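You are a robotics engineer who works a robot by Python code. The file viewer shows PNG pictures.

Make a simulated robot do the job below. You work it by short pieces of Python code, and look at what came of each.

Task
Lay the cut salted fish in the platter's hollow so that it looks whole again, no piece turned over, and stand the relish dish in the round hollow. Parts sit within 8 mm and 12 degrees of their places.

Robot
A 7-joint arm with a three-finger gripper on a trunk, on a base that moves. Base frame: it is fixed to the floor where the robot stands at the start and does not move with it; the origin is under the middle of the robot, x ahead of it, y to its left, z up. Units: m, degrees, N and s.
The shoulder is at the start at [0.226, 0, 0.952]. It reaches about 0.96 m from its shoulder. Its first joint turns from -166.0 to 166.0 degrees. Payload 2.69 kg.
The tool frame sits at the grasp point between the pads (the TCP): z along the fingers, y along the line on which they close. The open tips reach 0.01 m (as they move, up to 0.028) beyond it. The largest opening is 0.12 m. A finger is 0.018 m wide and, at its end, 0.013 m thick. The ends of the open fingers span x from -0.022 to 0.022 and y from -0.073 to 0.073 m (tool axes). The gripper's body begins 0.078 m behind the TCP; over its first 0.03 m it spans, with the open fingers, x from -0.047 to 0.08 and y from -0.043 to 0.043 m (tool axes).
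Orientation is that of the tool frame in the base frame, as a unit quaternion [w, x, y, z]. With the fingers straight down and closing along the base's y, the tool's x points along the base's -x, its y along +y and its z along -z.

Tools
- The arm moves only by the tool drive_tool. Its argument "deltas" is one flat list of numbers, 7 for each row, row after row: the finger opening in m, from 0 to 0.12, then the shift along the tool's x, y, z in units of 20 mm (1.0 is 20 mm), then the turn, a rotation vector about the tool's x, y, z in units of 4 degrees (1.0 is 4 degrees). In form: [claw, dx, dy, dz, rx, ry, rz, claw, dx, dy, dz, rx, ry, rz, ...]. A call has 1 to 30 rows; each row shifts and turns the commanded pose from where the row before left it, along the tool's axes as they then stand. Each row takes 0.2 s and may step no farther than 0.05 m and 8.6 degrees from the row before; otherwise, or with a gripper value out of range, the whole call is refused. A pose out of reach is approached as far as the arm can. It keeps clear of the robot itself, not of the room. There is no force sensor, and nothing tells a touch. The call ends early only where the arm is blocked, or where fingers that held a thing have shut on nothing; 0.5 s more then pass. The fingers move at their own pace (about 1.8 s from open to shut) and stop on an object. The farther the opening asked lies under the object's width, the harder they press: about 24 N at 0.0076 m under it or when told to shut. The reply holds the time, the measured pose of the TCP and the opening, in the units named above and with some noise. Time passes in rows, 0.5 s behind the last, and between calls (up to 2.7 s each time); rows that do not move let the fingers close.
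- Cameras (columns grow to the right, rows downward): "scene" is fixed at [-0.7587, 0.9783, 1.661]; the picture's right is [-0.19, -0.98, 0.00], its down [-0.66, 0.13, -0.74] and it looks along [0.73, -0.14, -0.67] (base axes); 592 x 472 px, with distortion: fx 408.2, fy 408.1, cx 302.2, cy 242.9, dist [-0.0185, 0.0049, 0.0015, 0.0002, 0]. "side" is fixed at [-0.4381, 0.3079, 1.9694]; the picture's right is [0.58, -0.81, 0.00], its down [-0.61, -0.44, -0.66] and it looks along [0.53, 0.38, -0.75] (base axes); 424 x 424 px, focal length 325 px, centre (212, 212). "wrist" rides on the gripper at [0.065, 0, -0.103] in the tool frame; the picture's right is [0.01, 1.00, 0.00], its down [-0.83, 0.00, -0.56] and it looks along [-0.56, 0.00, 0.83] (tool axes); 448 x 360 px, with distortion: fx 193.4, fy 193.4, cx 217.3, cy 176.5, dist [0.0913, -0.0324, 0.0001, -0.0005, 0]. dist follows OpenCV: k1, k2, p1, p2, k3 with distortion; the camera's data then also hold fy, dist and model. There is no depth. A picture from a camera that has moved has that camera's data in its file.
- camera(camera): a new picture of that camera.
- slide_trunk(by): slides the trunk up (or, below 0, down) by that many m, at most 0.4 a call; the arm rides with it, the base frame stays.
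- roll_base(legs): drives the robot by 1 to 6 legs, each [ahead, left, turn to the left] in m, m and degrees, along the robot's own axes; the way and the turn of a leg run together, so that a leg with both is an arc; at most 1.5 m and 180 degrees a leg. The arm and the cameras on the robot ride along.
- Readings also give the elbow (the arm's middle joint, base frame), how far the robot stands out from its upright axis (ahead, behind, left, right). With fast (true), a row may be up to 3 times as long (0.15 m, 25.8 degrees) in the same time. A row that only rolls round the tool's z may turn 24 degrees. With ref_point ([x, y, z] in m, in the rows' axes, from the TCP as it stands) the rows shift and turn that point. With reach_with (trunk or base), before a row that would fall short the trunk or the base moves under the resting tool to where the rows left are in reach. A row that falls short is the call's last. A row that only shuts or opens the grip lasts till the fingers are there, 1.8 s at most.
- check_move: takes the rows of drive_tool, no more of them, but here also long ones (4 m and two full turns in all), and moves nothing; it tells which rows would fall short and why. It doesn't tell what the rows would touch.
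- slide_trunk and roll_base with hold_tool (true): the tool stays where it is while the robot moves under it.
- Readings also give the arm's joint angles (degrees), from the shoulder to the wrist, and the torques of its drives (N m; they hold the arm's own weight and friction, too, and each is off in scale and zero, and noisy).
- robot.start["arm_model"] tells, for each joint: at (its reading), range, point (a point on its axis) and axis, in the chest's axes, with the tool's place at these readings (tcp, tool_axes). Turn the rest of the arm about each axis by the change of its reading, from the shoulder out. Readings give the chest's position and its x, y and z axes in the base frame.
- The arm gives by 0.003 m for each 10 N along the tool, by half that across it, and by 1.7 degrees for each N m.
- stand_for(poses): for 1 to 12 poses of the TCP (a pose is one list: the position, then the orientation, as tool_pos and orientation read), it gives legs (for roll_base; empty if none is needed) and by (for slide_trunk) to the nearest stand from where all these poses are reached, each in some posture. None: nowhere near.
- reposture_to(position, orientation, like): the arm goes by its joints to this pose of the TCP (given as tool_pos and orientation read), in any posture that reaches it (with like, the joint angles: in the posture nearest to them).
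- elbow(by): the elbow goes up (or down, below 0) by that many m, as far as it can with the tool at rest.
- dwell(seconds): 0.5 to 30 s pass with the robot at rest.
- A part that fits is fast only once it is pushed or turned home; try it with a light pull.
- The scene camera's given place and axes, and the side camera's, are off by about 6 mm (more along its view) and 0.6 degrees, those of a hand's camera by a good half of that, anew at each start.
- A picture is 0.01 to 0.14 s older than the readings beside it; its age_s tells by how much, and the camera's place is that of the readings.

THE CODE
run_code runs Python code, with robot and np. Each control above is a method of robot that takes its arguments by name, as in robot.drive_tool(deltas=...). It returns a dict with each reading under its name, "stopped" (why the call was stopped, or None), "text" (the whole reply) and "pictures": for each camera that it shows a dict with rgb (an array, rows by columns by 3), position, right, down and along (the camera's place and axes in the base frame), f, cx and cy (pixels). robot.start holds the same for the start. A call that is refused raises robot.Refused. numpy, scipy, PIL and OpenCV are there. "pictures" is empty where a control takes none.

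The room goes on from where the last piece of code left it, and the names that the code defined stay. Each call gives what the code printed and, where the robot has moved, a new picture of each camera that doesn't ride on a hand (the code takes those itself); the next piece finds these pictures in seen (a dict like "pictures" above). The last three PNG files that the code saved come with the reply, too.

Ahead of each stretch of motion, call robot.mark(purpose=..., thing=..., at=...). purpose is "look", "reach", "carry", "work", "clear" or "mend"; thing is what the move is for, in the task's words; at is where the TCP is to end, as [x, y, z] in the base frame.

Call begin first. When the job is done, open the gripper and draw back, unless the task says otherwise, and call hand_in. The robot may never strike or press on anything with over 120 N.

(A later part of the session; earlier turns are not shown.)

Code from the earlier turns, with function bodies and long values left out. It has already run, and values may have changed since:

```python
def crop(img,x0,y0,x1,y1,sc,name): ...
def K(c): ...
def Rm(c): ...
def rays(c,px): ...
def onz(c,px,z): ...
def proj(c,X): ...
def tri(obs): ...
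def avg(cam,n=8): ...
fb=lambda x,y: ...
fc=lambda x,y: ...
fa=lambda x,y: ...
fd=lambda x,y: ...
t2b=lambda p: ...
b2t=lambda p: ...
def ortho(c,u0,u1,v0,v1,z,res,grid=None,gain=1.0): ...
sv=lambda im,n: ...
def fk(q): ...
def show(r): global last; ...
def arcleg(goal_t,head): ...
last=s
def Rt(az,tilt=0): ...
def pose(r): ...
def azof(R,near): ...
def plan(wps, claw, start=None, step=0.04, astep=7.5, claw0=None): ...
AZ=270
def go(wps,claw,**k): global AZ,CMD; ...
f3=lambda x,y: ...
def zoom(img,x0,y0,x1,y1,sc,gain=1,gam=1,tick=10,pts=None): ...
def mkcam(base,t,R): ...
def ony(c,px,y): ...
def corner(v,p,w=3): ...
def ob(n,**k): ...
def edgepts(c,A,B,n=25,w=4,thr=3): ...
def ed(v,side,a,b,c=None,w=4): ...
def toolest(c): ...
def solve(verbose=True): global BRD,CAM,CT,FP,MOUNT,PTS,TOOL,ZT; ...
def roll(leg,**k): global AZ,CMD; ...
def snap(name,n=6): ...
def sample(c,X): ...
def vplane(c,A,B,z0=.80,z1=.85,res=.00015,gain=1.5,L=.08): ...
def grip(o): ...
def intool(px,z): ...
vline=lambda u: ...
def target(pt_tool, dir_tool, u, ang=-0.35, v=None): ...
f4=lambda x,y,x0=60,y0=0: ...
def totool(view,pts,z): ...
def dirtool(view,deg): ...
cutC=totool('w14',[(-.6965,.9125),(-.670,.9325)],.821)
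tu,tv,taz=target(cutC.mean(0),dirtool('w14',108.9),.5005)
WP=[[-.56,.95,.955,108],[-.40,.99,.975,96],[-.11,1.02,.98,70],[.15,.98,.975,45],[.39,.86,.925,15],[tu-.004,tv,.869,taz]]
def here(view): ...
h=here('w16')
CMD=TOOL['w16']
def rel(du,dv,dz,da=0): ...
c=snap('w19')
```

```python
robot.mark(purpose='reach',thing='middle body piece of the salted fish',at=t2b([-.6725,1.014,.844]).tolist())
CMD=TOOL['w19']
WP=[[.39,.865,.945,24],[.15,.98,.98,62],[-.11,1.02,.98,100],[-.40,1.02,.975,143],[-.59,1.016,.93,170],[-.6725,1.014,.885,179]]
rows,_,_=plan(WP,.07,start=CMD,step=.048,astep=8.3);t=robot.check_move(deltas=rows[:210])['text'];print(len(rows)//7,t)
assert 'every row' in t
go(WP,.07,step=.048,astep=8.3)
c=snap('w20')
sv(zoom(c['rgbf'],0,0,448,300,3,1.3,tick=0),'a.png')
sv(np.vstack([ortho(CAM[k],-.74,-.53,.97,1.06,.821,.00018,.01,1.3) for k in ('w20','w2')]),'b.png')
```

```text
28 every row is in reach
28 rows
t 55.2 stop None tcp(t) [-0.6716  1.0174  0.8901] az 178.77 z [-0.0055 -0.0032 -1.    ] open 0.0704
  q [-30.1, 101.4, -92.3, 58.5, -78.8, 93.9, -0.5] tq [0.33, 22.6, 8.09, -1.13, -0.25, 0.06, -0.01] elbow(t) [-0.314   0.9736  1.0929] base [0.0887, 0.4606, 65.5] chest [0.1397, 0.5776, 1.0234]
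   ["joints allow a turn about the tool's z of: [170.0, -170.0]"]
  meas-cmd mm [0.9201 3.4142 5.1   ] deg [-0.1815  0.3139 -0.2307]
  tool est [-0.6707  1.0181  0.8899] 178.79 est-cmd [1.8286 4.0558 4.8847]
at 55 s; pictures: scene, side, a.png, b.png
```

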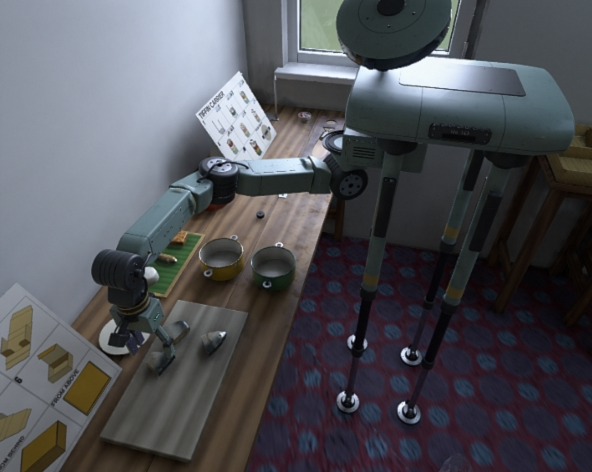

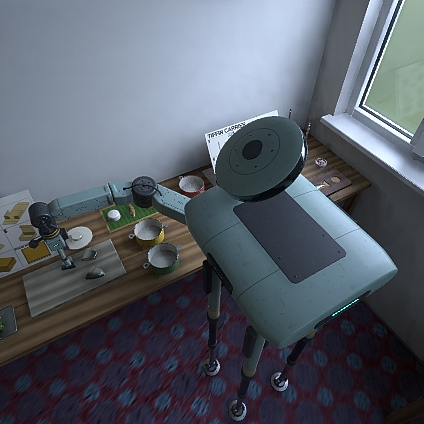

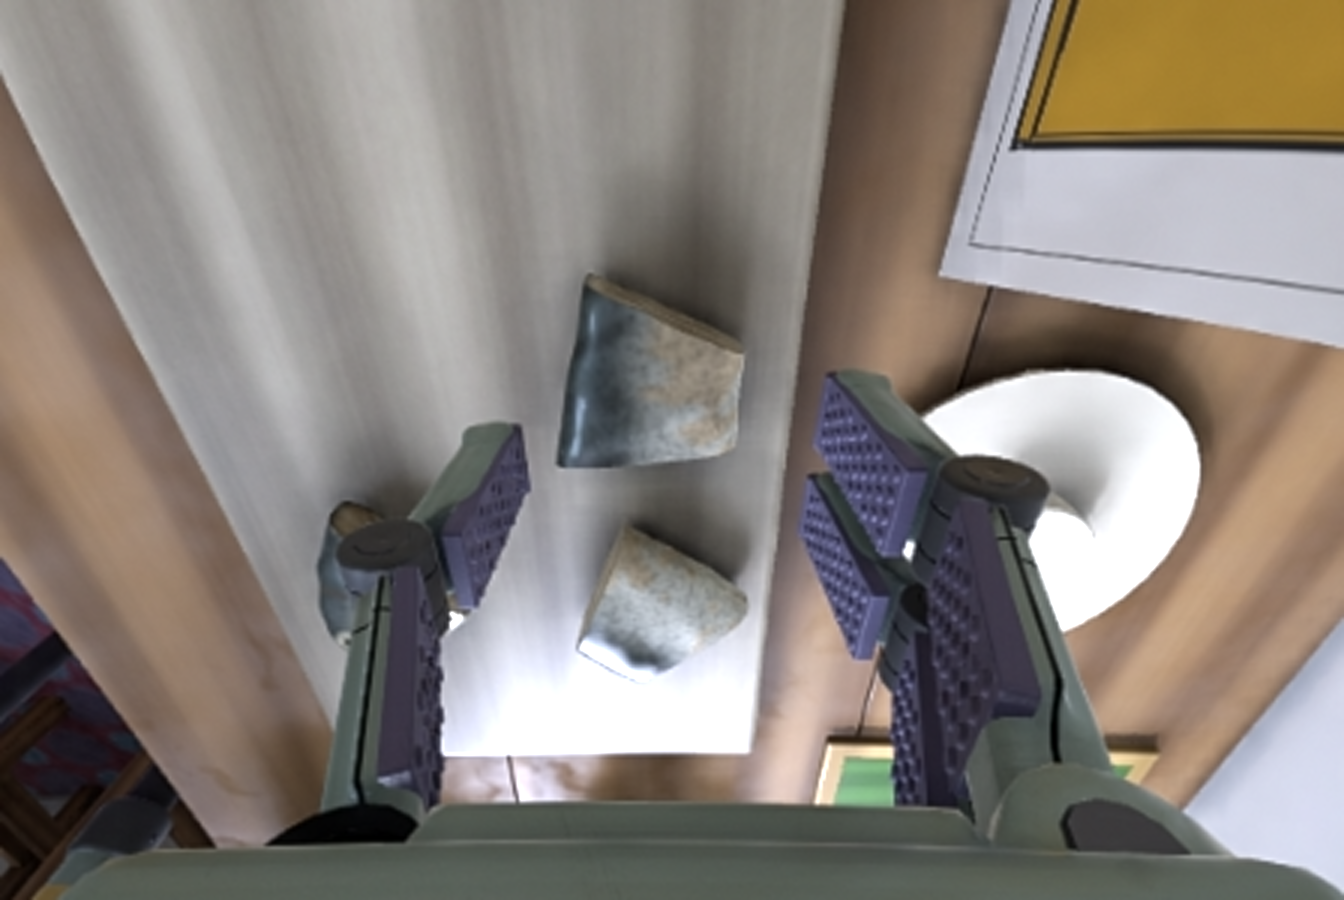

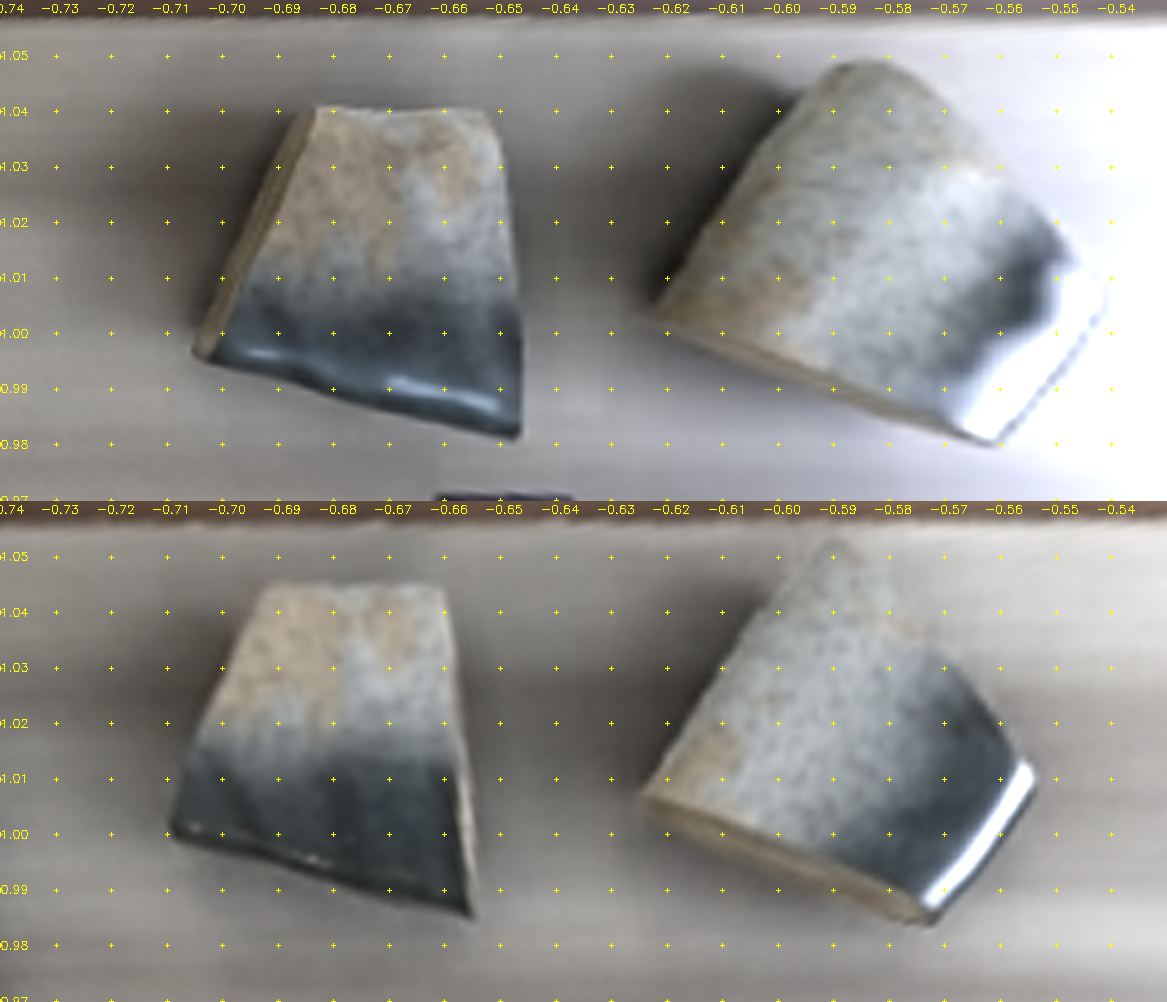

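```python
CMD=TOOL['w20']
go([[-.6688,1.0123,.868,179.3],[-.6688,1.0123,.845,179.3]],.0704,step=.018)
grip(.046)
c=snap('w21')
sv(zoom(c['rgbf'],110,40,350,240,4,1.2,tick=0),'a.png')
sv(ortho(c,-.74,-.58,.97,1.06,.822,.00015,.01,1.3),'b.png')
```

```text
5 rows
t 56.6 stop None tcp(t) [-0.6695  1.0131  0.8428] az 179.24 z [ 0.0024 -0.0016 -1.    ] open 0.0704
  q [-29.3, 98.2, -94.2, 61.8, -80.7, 90.3, 1.1] tq [0.24, 21.76, 7.81, -0.81, -0.06, 0.22, 0.0] elbow(t) [-0.3111  0.9809  1.0721] base [0.0886, 0.4607, 65.5] chest [0.1397, 0.5776, 1.0235]
   ["joints allow a turn about the tool's z of: [170.0, -170.0]"]
  meas-cmd mm [-0.721  0.777 -2.2  ] deg [-0.0889 -0.1356 -0.0581]
t 58.0 stop None tcp(t) [-0.6705  1.0115  0.8446] az 179.24 z [-0.0004  0.002  -1.    ] open 0.0517
  q [-29.2, 98.3, -94.1, 62.1, -80.7, 90.3, 1.2] tq [-0.37, 19.55, 6.88, -1.03, -0.13, 0.2, -0.07] elbow(t) [-0.3101  0.9783  1.0743] base [0.0887, 0.4606, 65.5] chest [0.1398, 0.5774, 1.0235]
  tool est [-0.6704  1.0122  0.8451] 179.24 est-cmd [-1.624  -0.0674  0.1238]
at 58 s; pictures: scene, side, a.png, b.png
```

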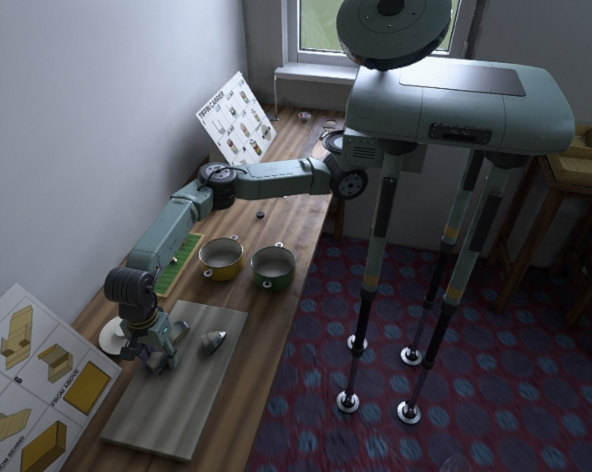

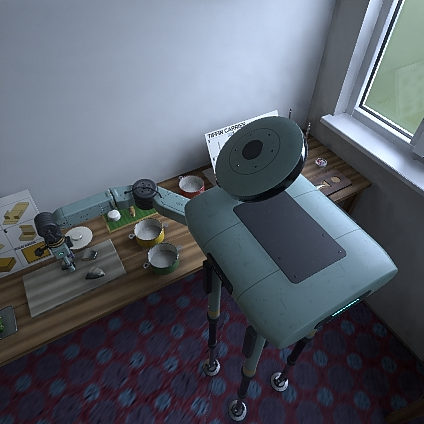

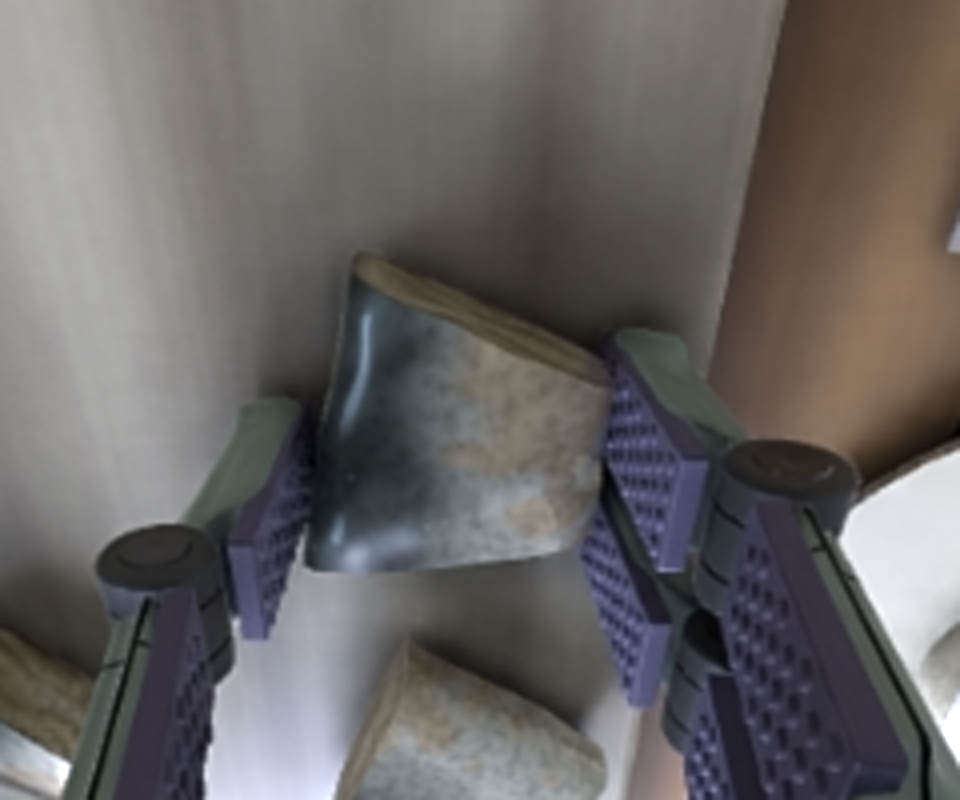

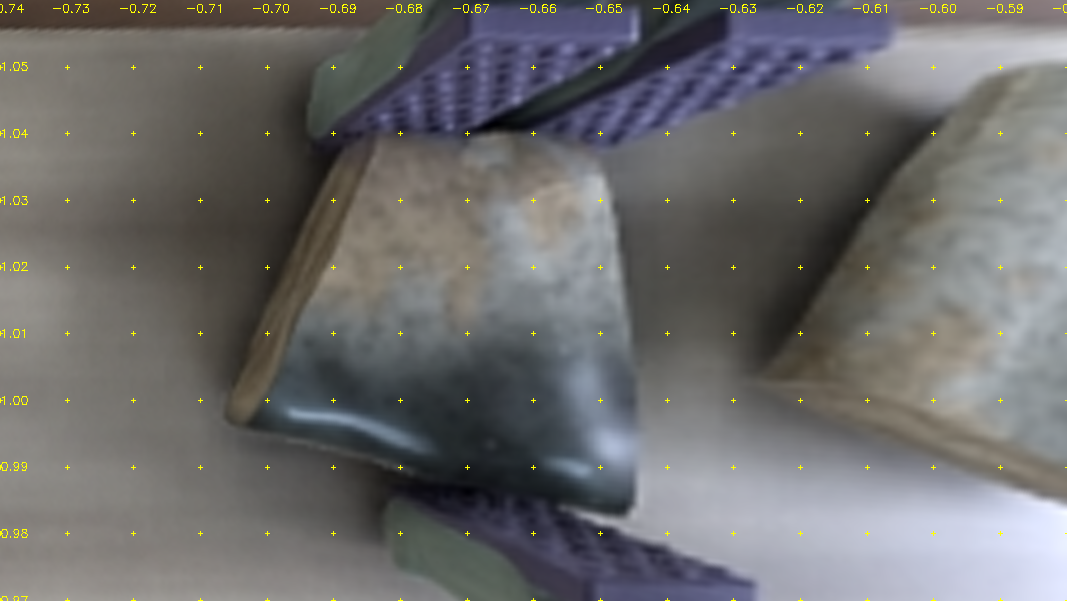

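```python
cutA=totool('w21',[(-.7045,.9965),(-.6857,1.0395)],.822);print(cutA)
tu,tv,taz=target(cutA.mean(0),dirtool('w21',172.1),.4615,v=.8395);print(tu,tv,taz)
robot.mark(purpose='carry',thing='middle body piece of the salted fish',at=t2b([tu,tv,.849]).tolist())
go([[-.669,1.0123,.875,179],[-.655,1.013,.915,175]],.046,step=.03)
c=snap('w22')
assert last['opening']>.05
WP=[[-.56,1.015,.955,162],[-.40,1.02,.975,140],[-.11,1.02,.98,98],[.15,.98,.975,58],[.36,.865,.93,19],[tu-.005,tv,.873,taz]]
go(WP,.046,step=.048,astep=8.3)
c=snap('w23')
sv(np.hstack([zoom(CAM[k]['rgbf'],150,0,310,240,4,1.1,tick=0) for k in ('w22','w23')]),'a.png')
sv(np.vstack([ortho(c,.37,.56,.80,.88,z,.00015,.01) for z in (.822,TOOL['w23'][0][2]-cutA[0,2])]),'b.png')
```

```text
[[ 0.0338 -0.0162  0.0232]
 [ 0.0156  0.027   0.0232]]
0.4363190605787839 0.8419466642929143 6.7912793292783995
5 rows
t 59.5 stop None tcp(t) [-0.656   1.012   0.9122] az 174.77 z [-0.0023  0.0016 -1.    ] open 0.0517
  q [-27.5, 103.7, -91.2, 62.9, -77.4, 95.0, 5.5] tq [0.34, 22.04, 8.39, -1.52, -0.16, 0.12, -0.02] elbow(t) [-0.3034  0.9788  1.1079] base [0.0887, 0.4606, 65.5] chest [0.1397, 0.5777, 1.0234]
   ["joints allow a turn about the tool's z of: [170.0, -170.0]"]
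  meas-cmd mm [-1.0023 -0.9737 -2.8   ] deg [ 0.0939  0.1321 -0.2346]
  tool est [-0.6564  1.0127  0.9126] 174.84 est-cmd [-1.3845 -0.2666 -2.3591]
26 rows
t 65.5 stop None tcp(t) [0.4279 0.8452 0.8712] az 7.06 z [ 0.0025 -0.0014 -1.    ] open 0.0517
  q [117.5, 98.9, -87.3, 88.3, -81.2, 92.9, 53.8] tq [-0.21, 18.36, 9.88, -1.02, -0.12, 0.22, -0.07] elbow(t) [0.2211 0.5509 1.0823] base [0.0887, 0.4606, 65.5] chest [0.1401, 0.5778, 1.024]
   ["joints allow a turn about the tool's z of: [120.0, -220.0]"]
  meas-cmd mm [-3.3781  3.2522 -1.8   ] deg [-0.0798 -0.141   0.2735]
  tool est [0.4285 0.8442 0.8713] 7.03 est-cmd [-2.8286  2.2555 -1.6946]
at 66 s; pictures: scene, side, a.png, b.png
```

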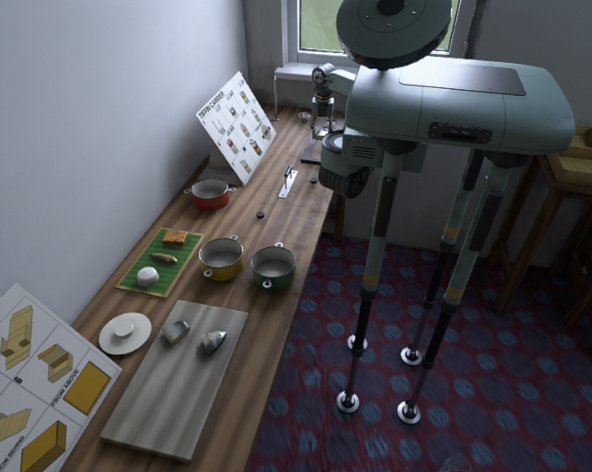

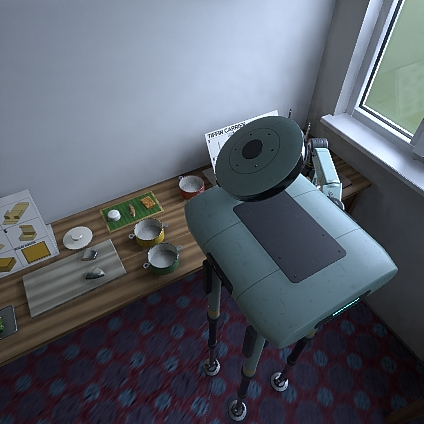

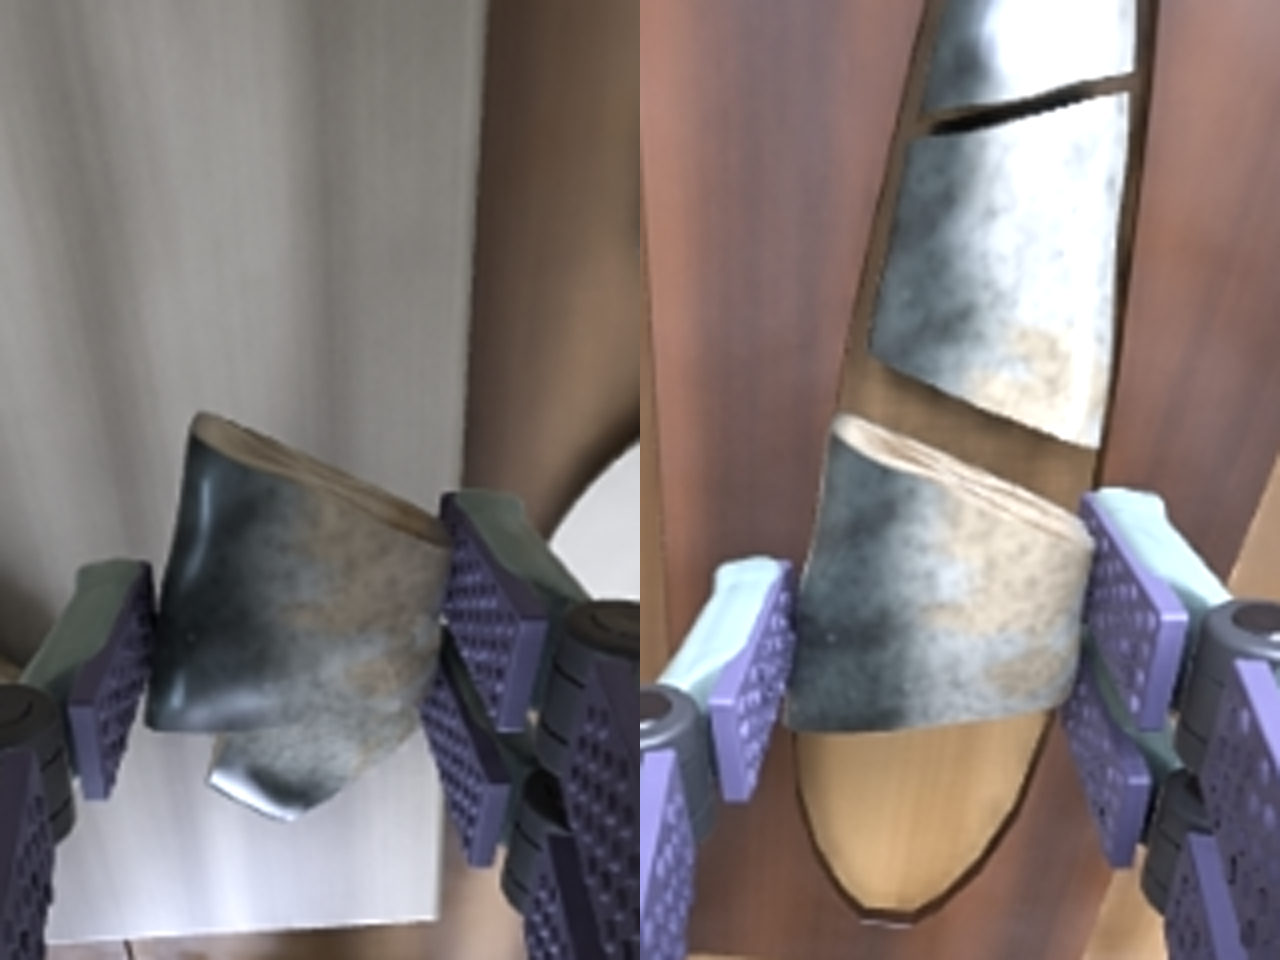

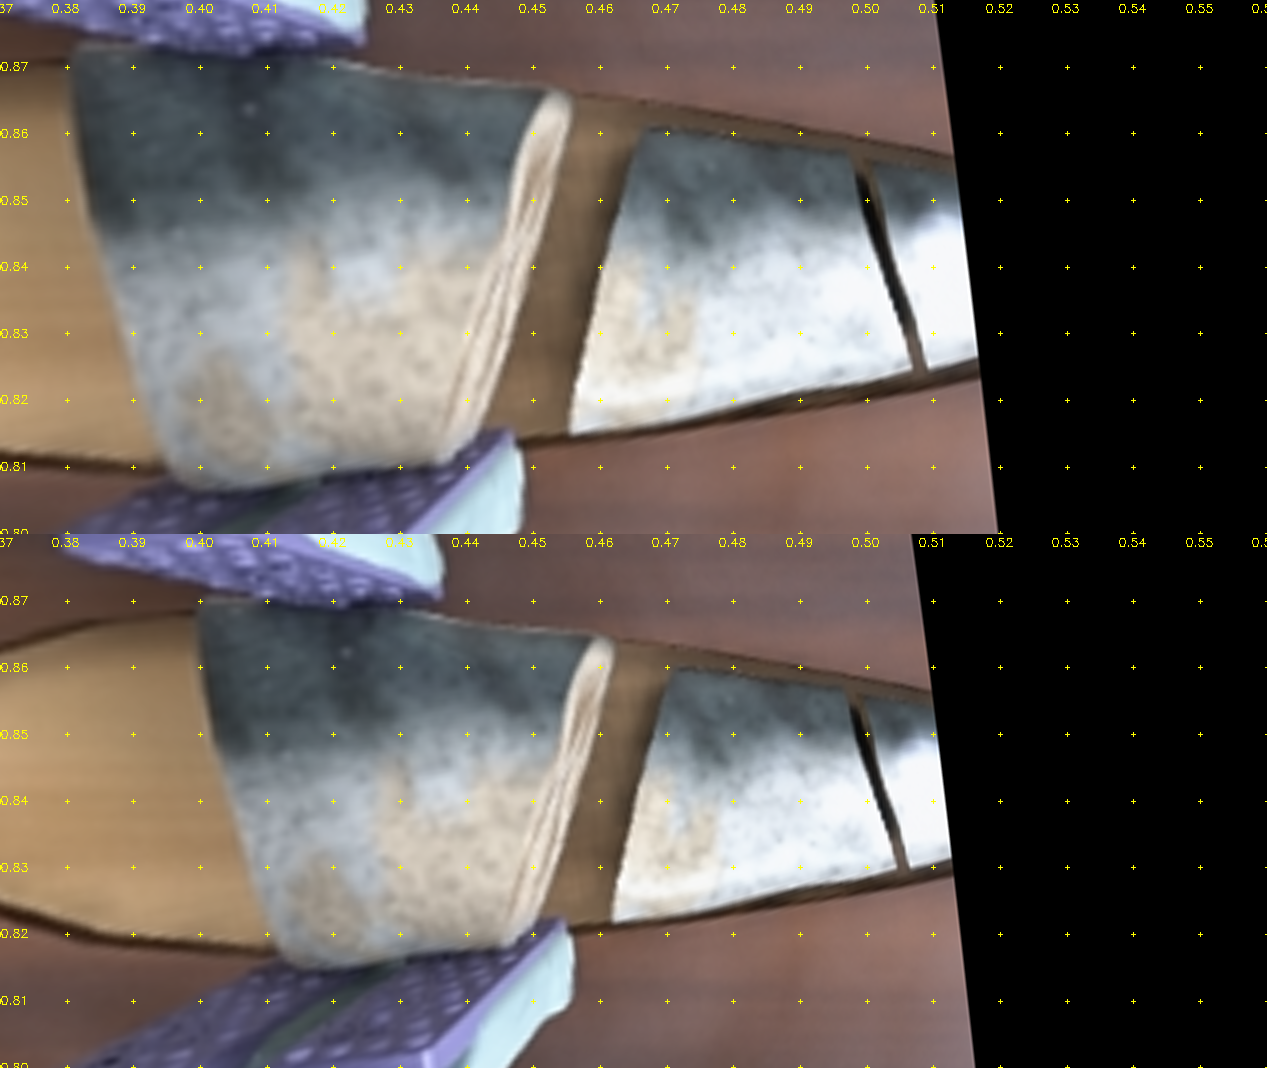

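```python
h=here('w23');CMD=TOOL['w23']
go([[h[0]+.0065,h[1]-.006,.864,h[3]-.5],[h[0]+.007,h[1]-.0058,.853,h[3]-.5],[h[0]+.0072,h[1]-.0018,.849,h[3]-.5]],.046,step=.006)
c=snap('w24')
sv(zoom(c['rgbf'],110,0,350,240,4,1.0,tick=0),'a.png')
sv(ortho(c,.37,.56,.80,.88,.823,.00015,.01),'b.png')
```

```text
7 rows
t 67.3 stop None tcp(t) [0.4355 0.8405 0.8499] az 6.37 z [ 0.0009  0.0044 -1.    ] open 0.0517
  q [117.7, 97.3, -88.8, 87.6, -82.7, 91.2, 53.2] tq [-1.05, 17.22, 8.91, -0.67, -0.06, -0.15, -0.04] elbow(t) [0.2231 0.5445 1.0732] base [0.0887, 0.4606, 65.4] chest [0.14, 0.5777, 1.024]
   ["joints allow a turn about the tool's z of: [120.0, -220.0]"]
  meas-cmd mm [-0.1555 -1.9035  0.9   ] deg [ 0.2513 -0.0498 -0.158 ]
  tool est [0.4363 0.8403 0.8504] 6.43 est-cmd [ 0.6248 -2.0645  1.3727]
at 67 s; pictures: scene, side, a.png, b.png
```

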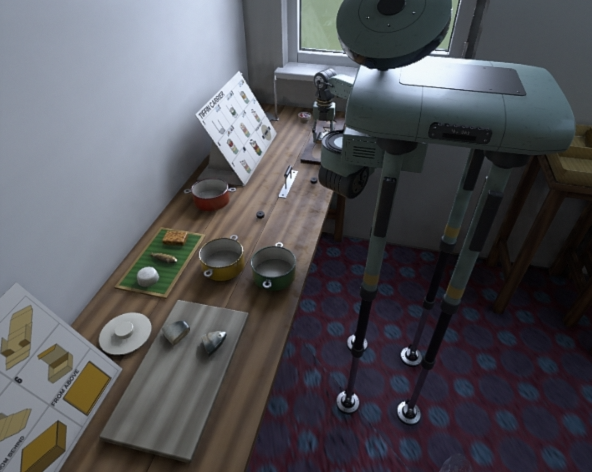

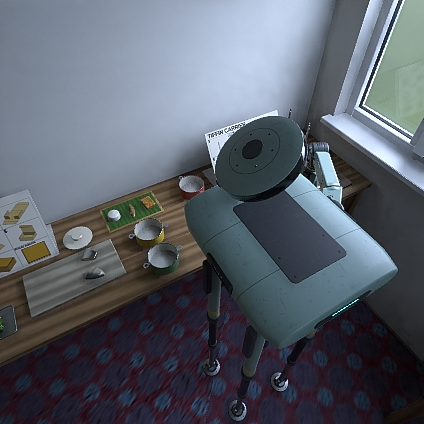

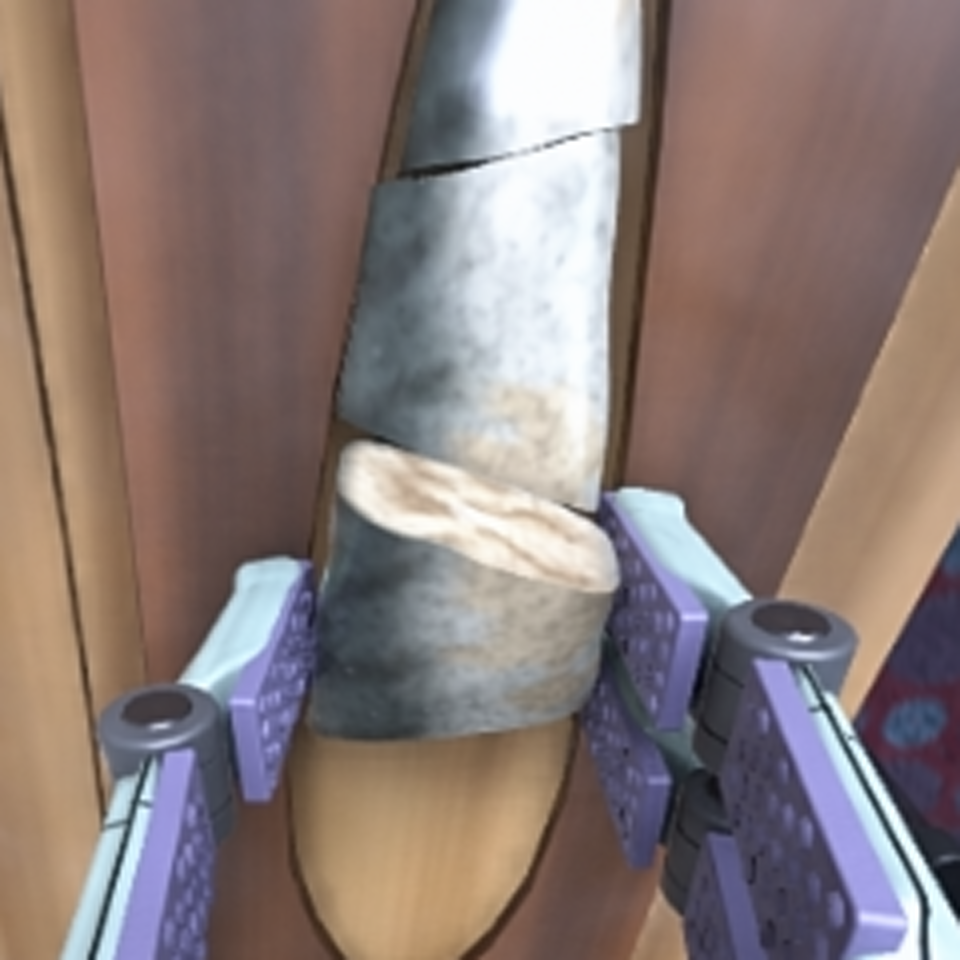

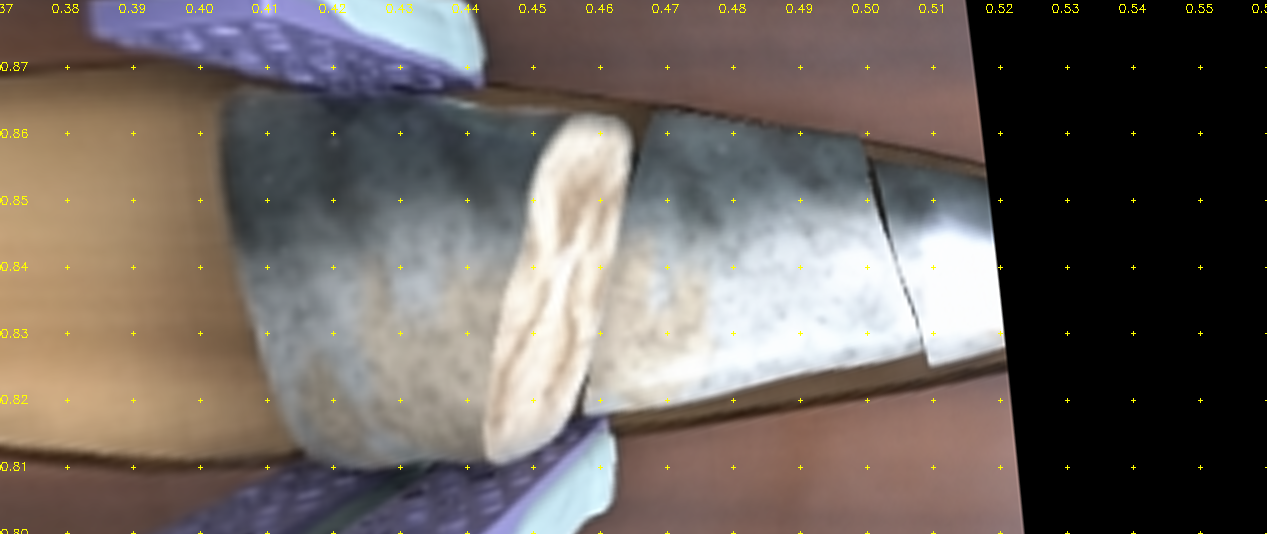

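```python
robot.mark(purpose='mend',thing='middle body piece of the salted fish',at=t2b(rel(-.0035,0,0)[:3]).tolist())
go([rel(-.0035,0,0)],.046)
c=snap('w25')
grip(.068)
c=snap('w26')
sv(zoom(c['rgbf'],110,0,350,240,4,1.0,tick=0),'a.png')
sv(np.vstack([ortho(CAM[k],.37,.56,.80,.88,.823,.00015,.01) for k in ('w25','w26')]),'b.png')
```

```text
1 rows
t 68.0 stop None tcp(t) [0.4333 0.8429 0.8495] az 6.48 z [-0.0002  0.0082 -1.    ] open 0.0512
  q [117.9, 97.2, -88.7, 88.3, -82.6, 91.1, 53.6] tq [-0.61, 18.96, 10.15, -1.14, -0.07, 0.27, -0.04] elbow(t) [0.2236 0.543  1.069 ] base [0.0887, 0.4607, 65.5] chest [0.1401, 0.5778, 1.024]
   ["joints allow a turn about the tool's z of: [120.0, -220.0]"]
  meas-cmd mm [1.0704 0.4732 0.5   ] deg [ 0.4724  0.0109 -0.0447]
  tool est [0.4334 0.8421 0.8491] 6.51 est-cmd [ 1.1822 -0.2872  0.1493]
t 68.7 stop None tcp(t) [0.4333 0.843  0.8495] az 6.48 z [ 0.0005 -0.0019 -1.    ] open 0.0686
  q [117.7, 97.4, -88.9, 88.3, -82.7, 91.3, 53.8] tq [-0.04, 18.45, 9.64, -0.73, -0.15, 0.19, -0.07] elbow(t) [0.2231 0.5488 1.0713] base [0.0887, 0.4606, 65.5] chest [0.1401, 0.5778, 1.024]
  tool est [0.4341 0.8422 0.849 ] 6.51 est-cmd [ 1.9318 -0.2318  0.0318]
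at 69 s; pictures: scene, side, a.png, b.png
```

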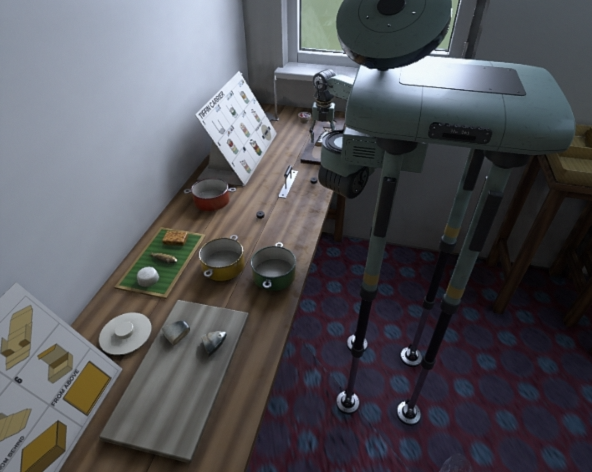

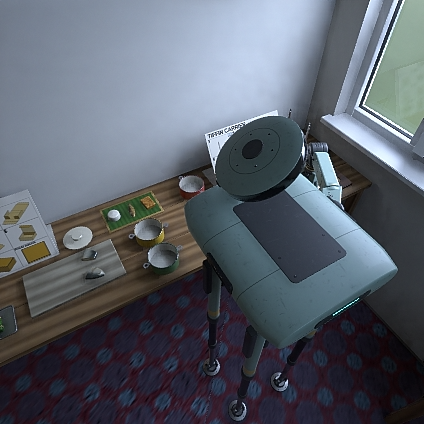

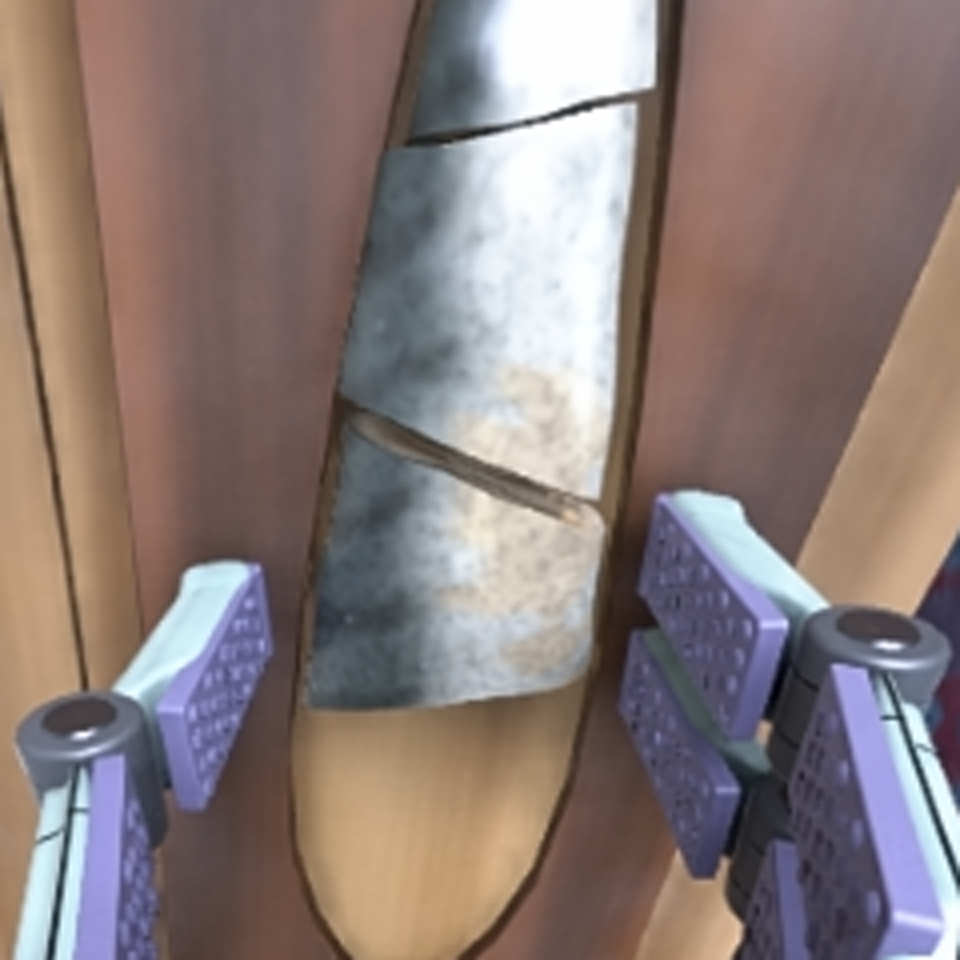

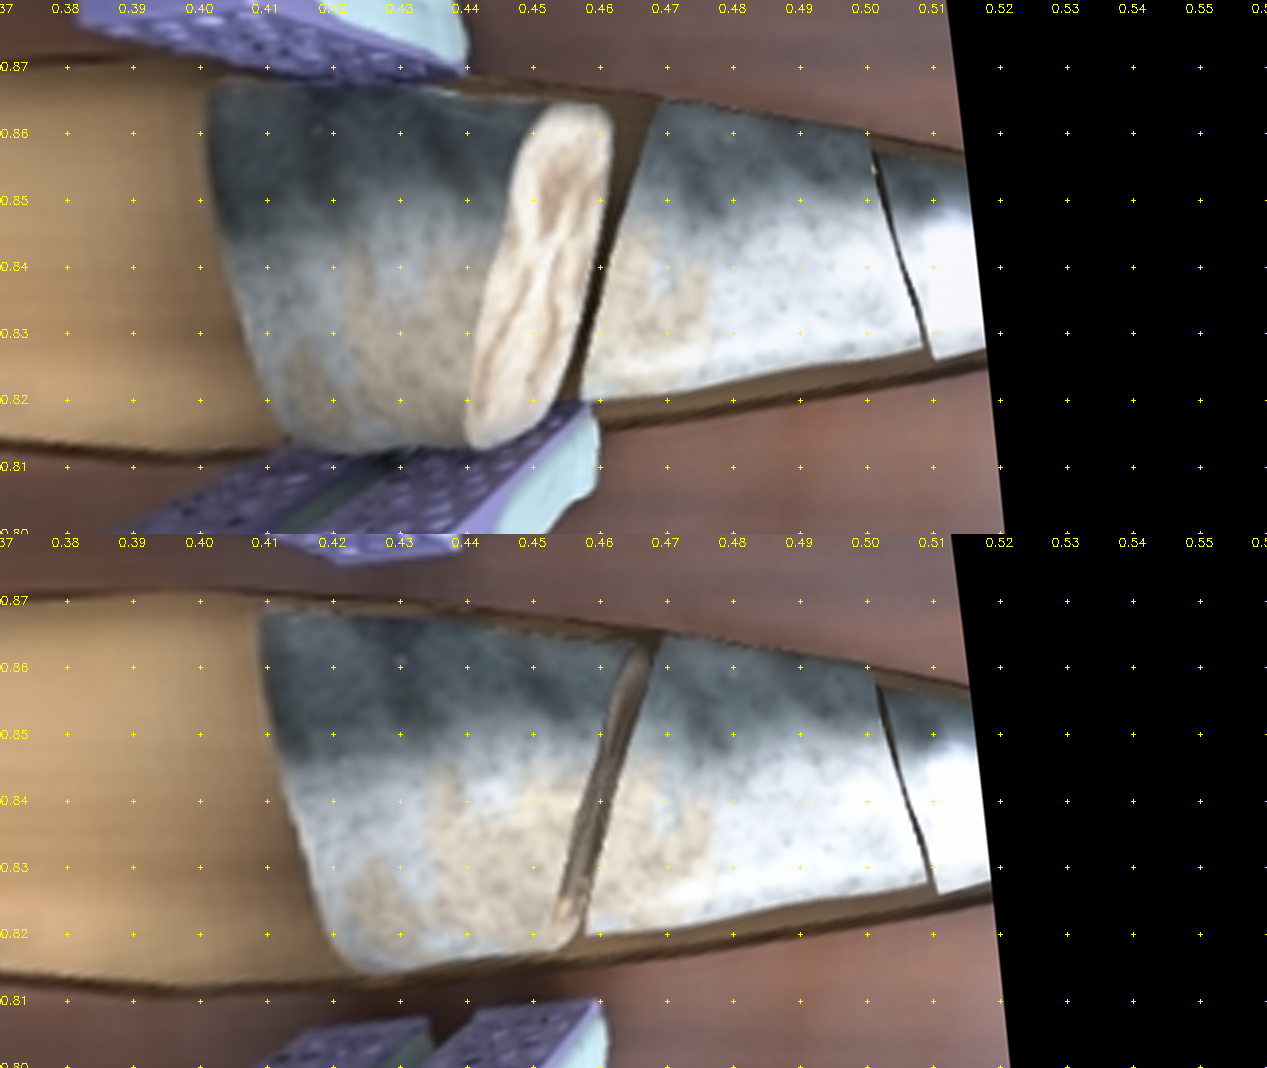

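```python
robot.mark(purpose='clear',thing='middle body piece of the salted fish',at=t2b([.42,.85,.92]).tolist())
go([rel(0,0,.03),[.42,.85,.92,20]],.0686,step=.035,astep=8.3)
c=snap('w27')
sv(ortho(c,.29,.56,.79,.89,.823,.00022,.01),'c.png')
robot.mark(purpose='reach',thing='wide body piece of the salted fish',at=t2b([-.5873,1.0102,.845]).tolist())
WP=[[.33,.885,.955,38],[.13,.98,.98,81],[-.11,1.02,.98,130],[-.38,1.02,.972,186],[-.53,1.013,.93,220],[-.5873,1.0102,.888,234.5]]
rows,_,_=plan(WP,.0686,start=CMD,step=.048,astep=8.3);t=robot.check_move(deltas=rows[:210])['text'];print(len(rows)//7,t)
assert 'every row' in t and len(rows)<=210
go(WP,.0686,step=.048,astep=8.3)
c=snap('w28')
sv(zoom(c['rgbf'],0,0,448,300,3,1.2,tick=0),'a.png')
sv(np.hstack([ortho(CAM[k],-.65,-.53,.88,1.07,.822,.00019,.01,1.2) for k in ('w28','w12')]),'b.png')
```

```text
5 rows
t 70.2 stop None tcp(t) [0.4217 0.8484 0.9213] az 19.61 z [-0.0033  0.003  -1.    ] open 0.0686
  q [117.2, 102.1, -83.4, 87.2, -77.9, 96.9, 41.4] tq [-0.49, 17.82, 9.51, -1.32, -0.06, 0.25, 0.0] elbow(t) [0.2176 0.555  1.105 ] base [0.0886, 0.4606, 65.5] chest [0.1401, 0.5777, 1.024]
   ["joints allow a turn about the tool's z of: [130.0, -210.0]"]
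  meas-cmd mm [ 1.673  -1.5882  1.3   ] deg [ 0.1693  0.1924 -0.3858]
  tool est [0.422  0.848  0.9205] 19.63 est-cmd [ 2.0358 -2.0397  0.5306]
28 every row is in reach
28 rows
t 76.4 stop None tcp(t) [-0.5847  1.0115  0.8905] az -125.67 z [ 0.0003  0.0028 -1.    ] open 0.0686
  q [-13.9, 102.2, -88.6, 82.8, -78.1, 92.9, -47.6] tq [0.01, 18.61, 9.19, -1.63, -0.08, 0.27, -0.06] elbow(t) [-0.2247  1.0194  1.0988] base [0.0887, 0.4606, 65.5] chest [0.1398, 0.5783, 1.0232]
   ["joints allow a turn about the tool's z of: [230.0, -120.0]"]
  meas-cmd mm [2.5778 1.2993 2.5   ] deg [ 0.1612 -0.0159 -0.1715]
  tool est [-0.5847  1.0115  0.8906] 234.26 est-cmd [2.6422 1.3213 2.5991]
at 76 s; pictures: scene, side, c.png, a.png, b.png
```

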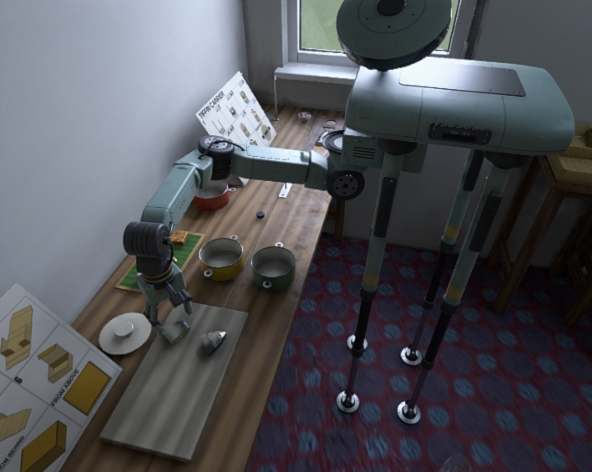

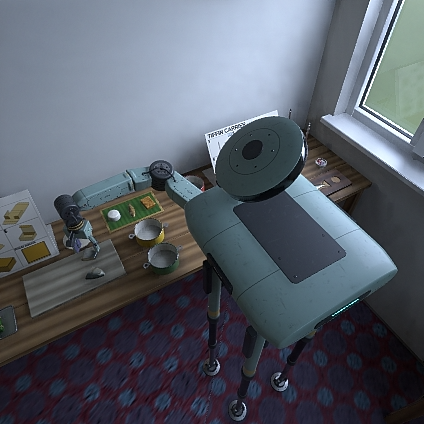

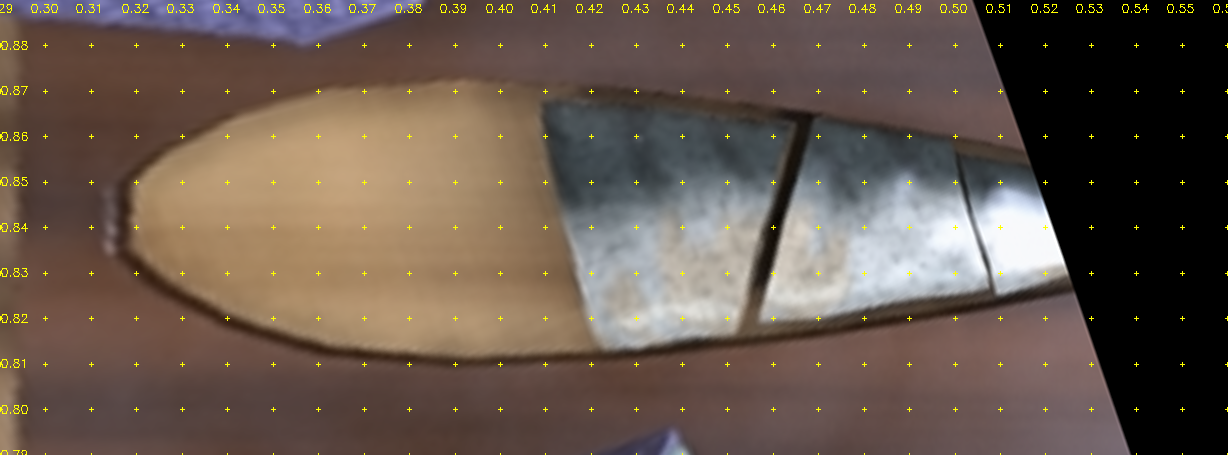

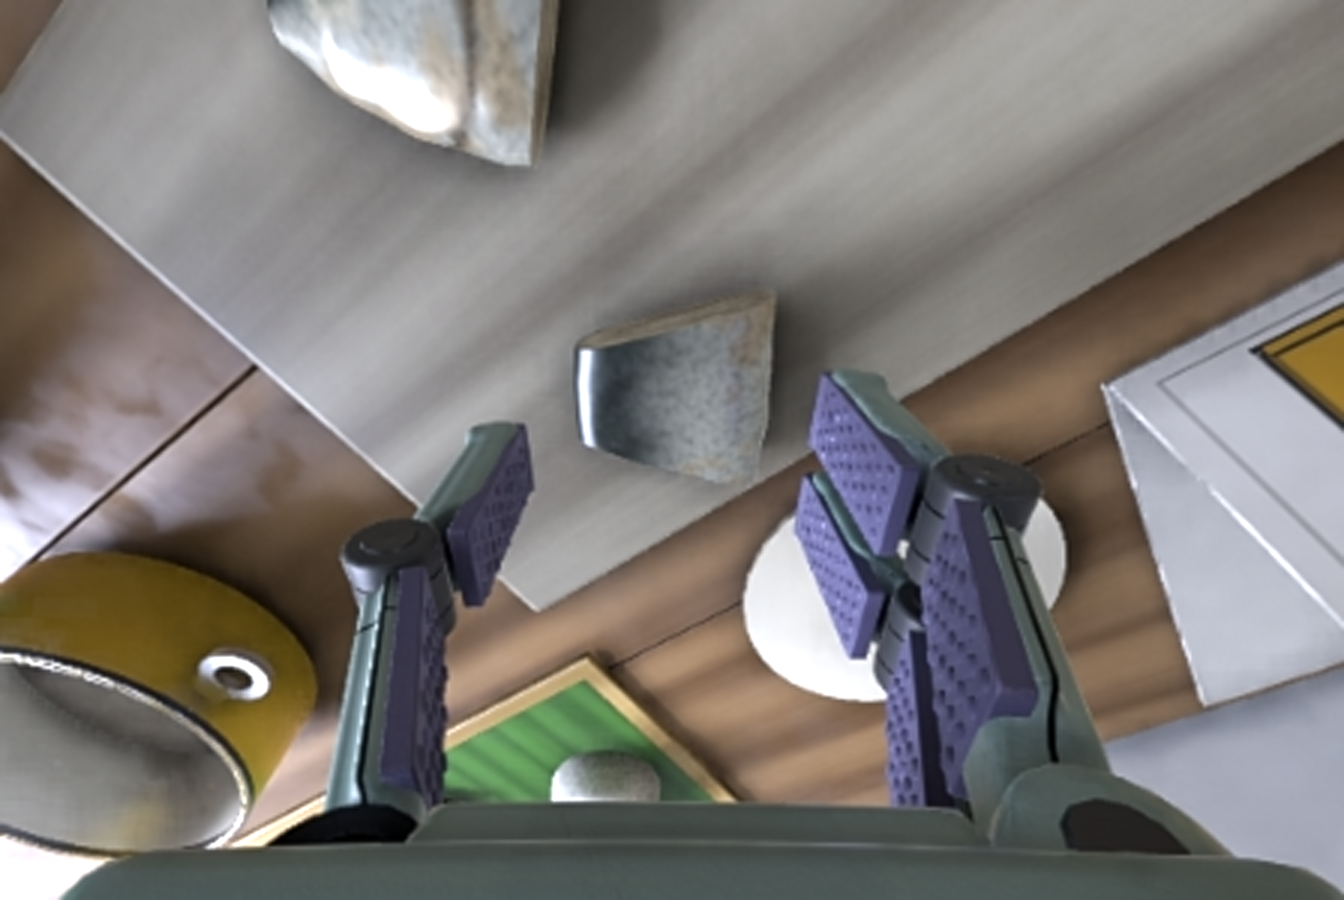

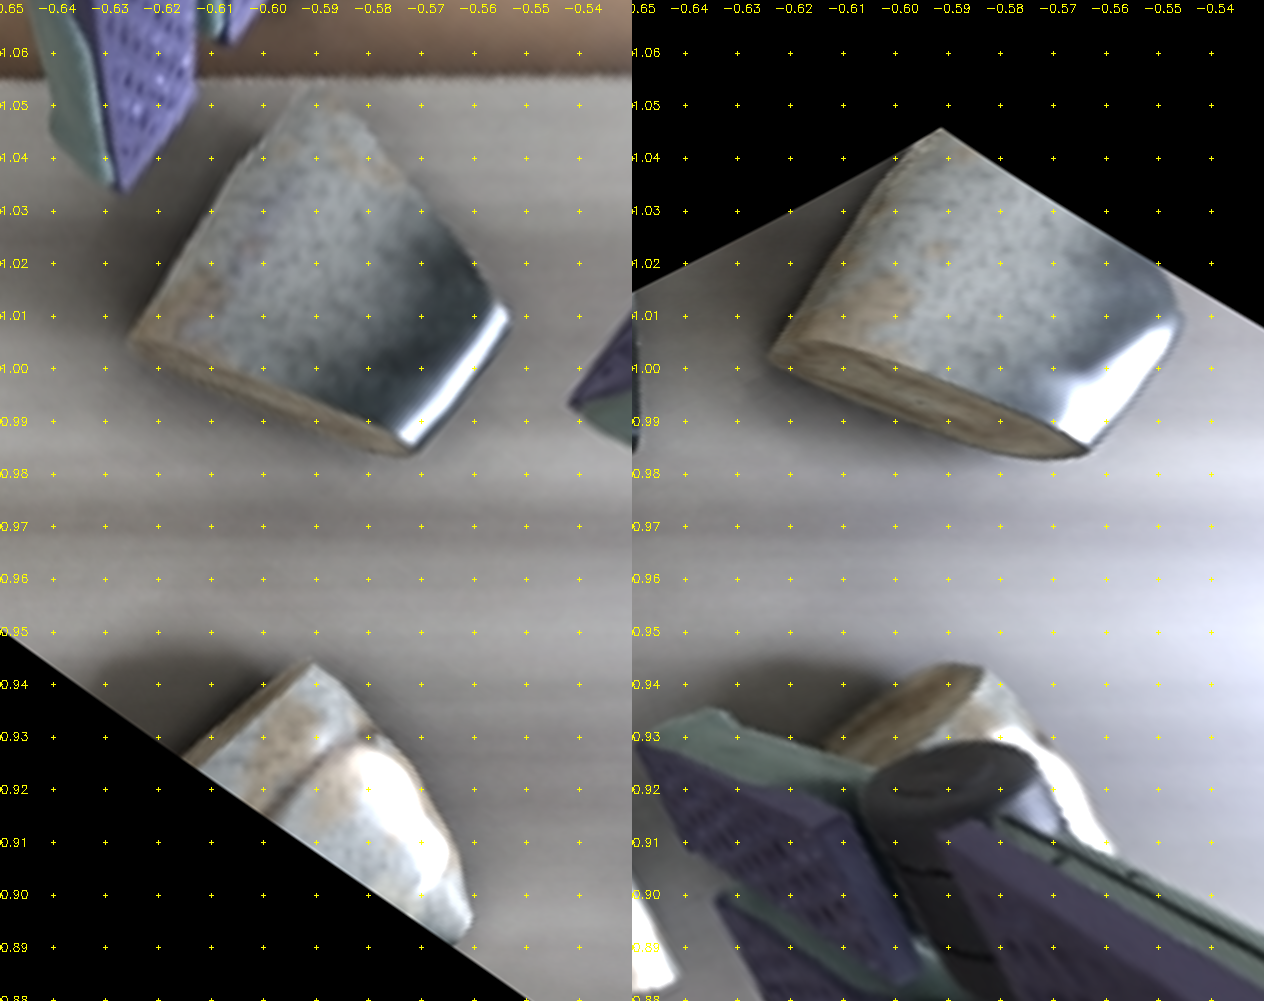

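```python
CMD=TOOL['w28']
go([[-.5872,1.0106,.868,235.5],[-.5872,1.0106,.845,235.5]],.0686,step=.018)
grip(.047)
c=snap('w29')
sv(zoom(c['rgbf'],110,40,350,240,4,1.2,tick=0),'a.png')
sv(ortho(c,-.66,-.52,.96,1.07,.822,.00015,.01,1.3),'b.png')
```

```text
5 rows
t 77.6 stop None tcp(t) [-0.5912  1.0115  0.8446] az -124.48 z [ 0.0015  0.0013 -1.    ] open 0.0686
  q [-14.5, 98.9, -91.6, 83.2, -81.0, 89.6, -48.4] tq [-0.16, 19.14, 9.59, -1.27, -0.22, 0.1, -0.02] elbow(t) [-0.2302  1.0205  1.0806] base [0.0887, 0.4606, 65.5] chest [0.1398, 0.5784, 1.0232]
   ["joints allow a turn about the tool's z of: [230.0, -120.0]"]
  meas-cmd mm [-4.0105  0.9435 -0.4   ] deg [ 0.0734 -0.088   0.0242]
t 79.0 stop None tcp(t) [-0.5881  1.0122  0.8465] az -124.48 z [ 0.0015  0.0013 -1.    ] open 0.0543
  q [-14.3, 99.0, -91.5, 83.4, -81.0, 89.6, -48.4] tq [-0.39, 18.98, 9.43, -1.36, -0.14, 0.2, -0.08] elbow(t) [-0.2276  1.0202  1.0764] base [0.0887, 0.4606, 65.5] chest [0.1398, 0.5783, 1.0232]
  tool est [-0.5887  1.0127  0.8458] 235.49 est-cmd [-1.4702  2.1203  0.7937]
at 79 s; pictures: scene, side, a.png, b.png
```

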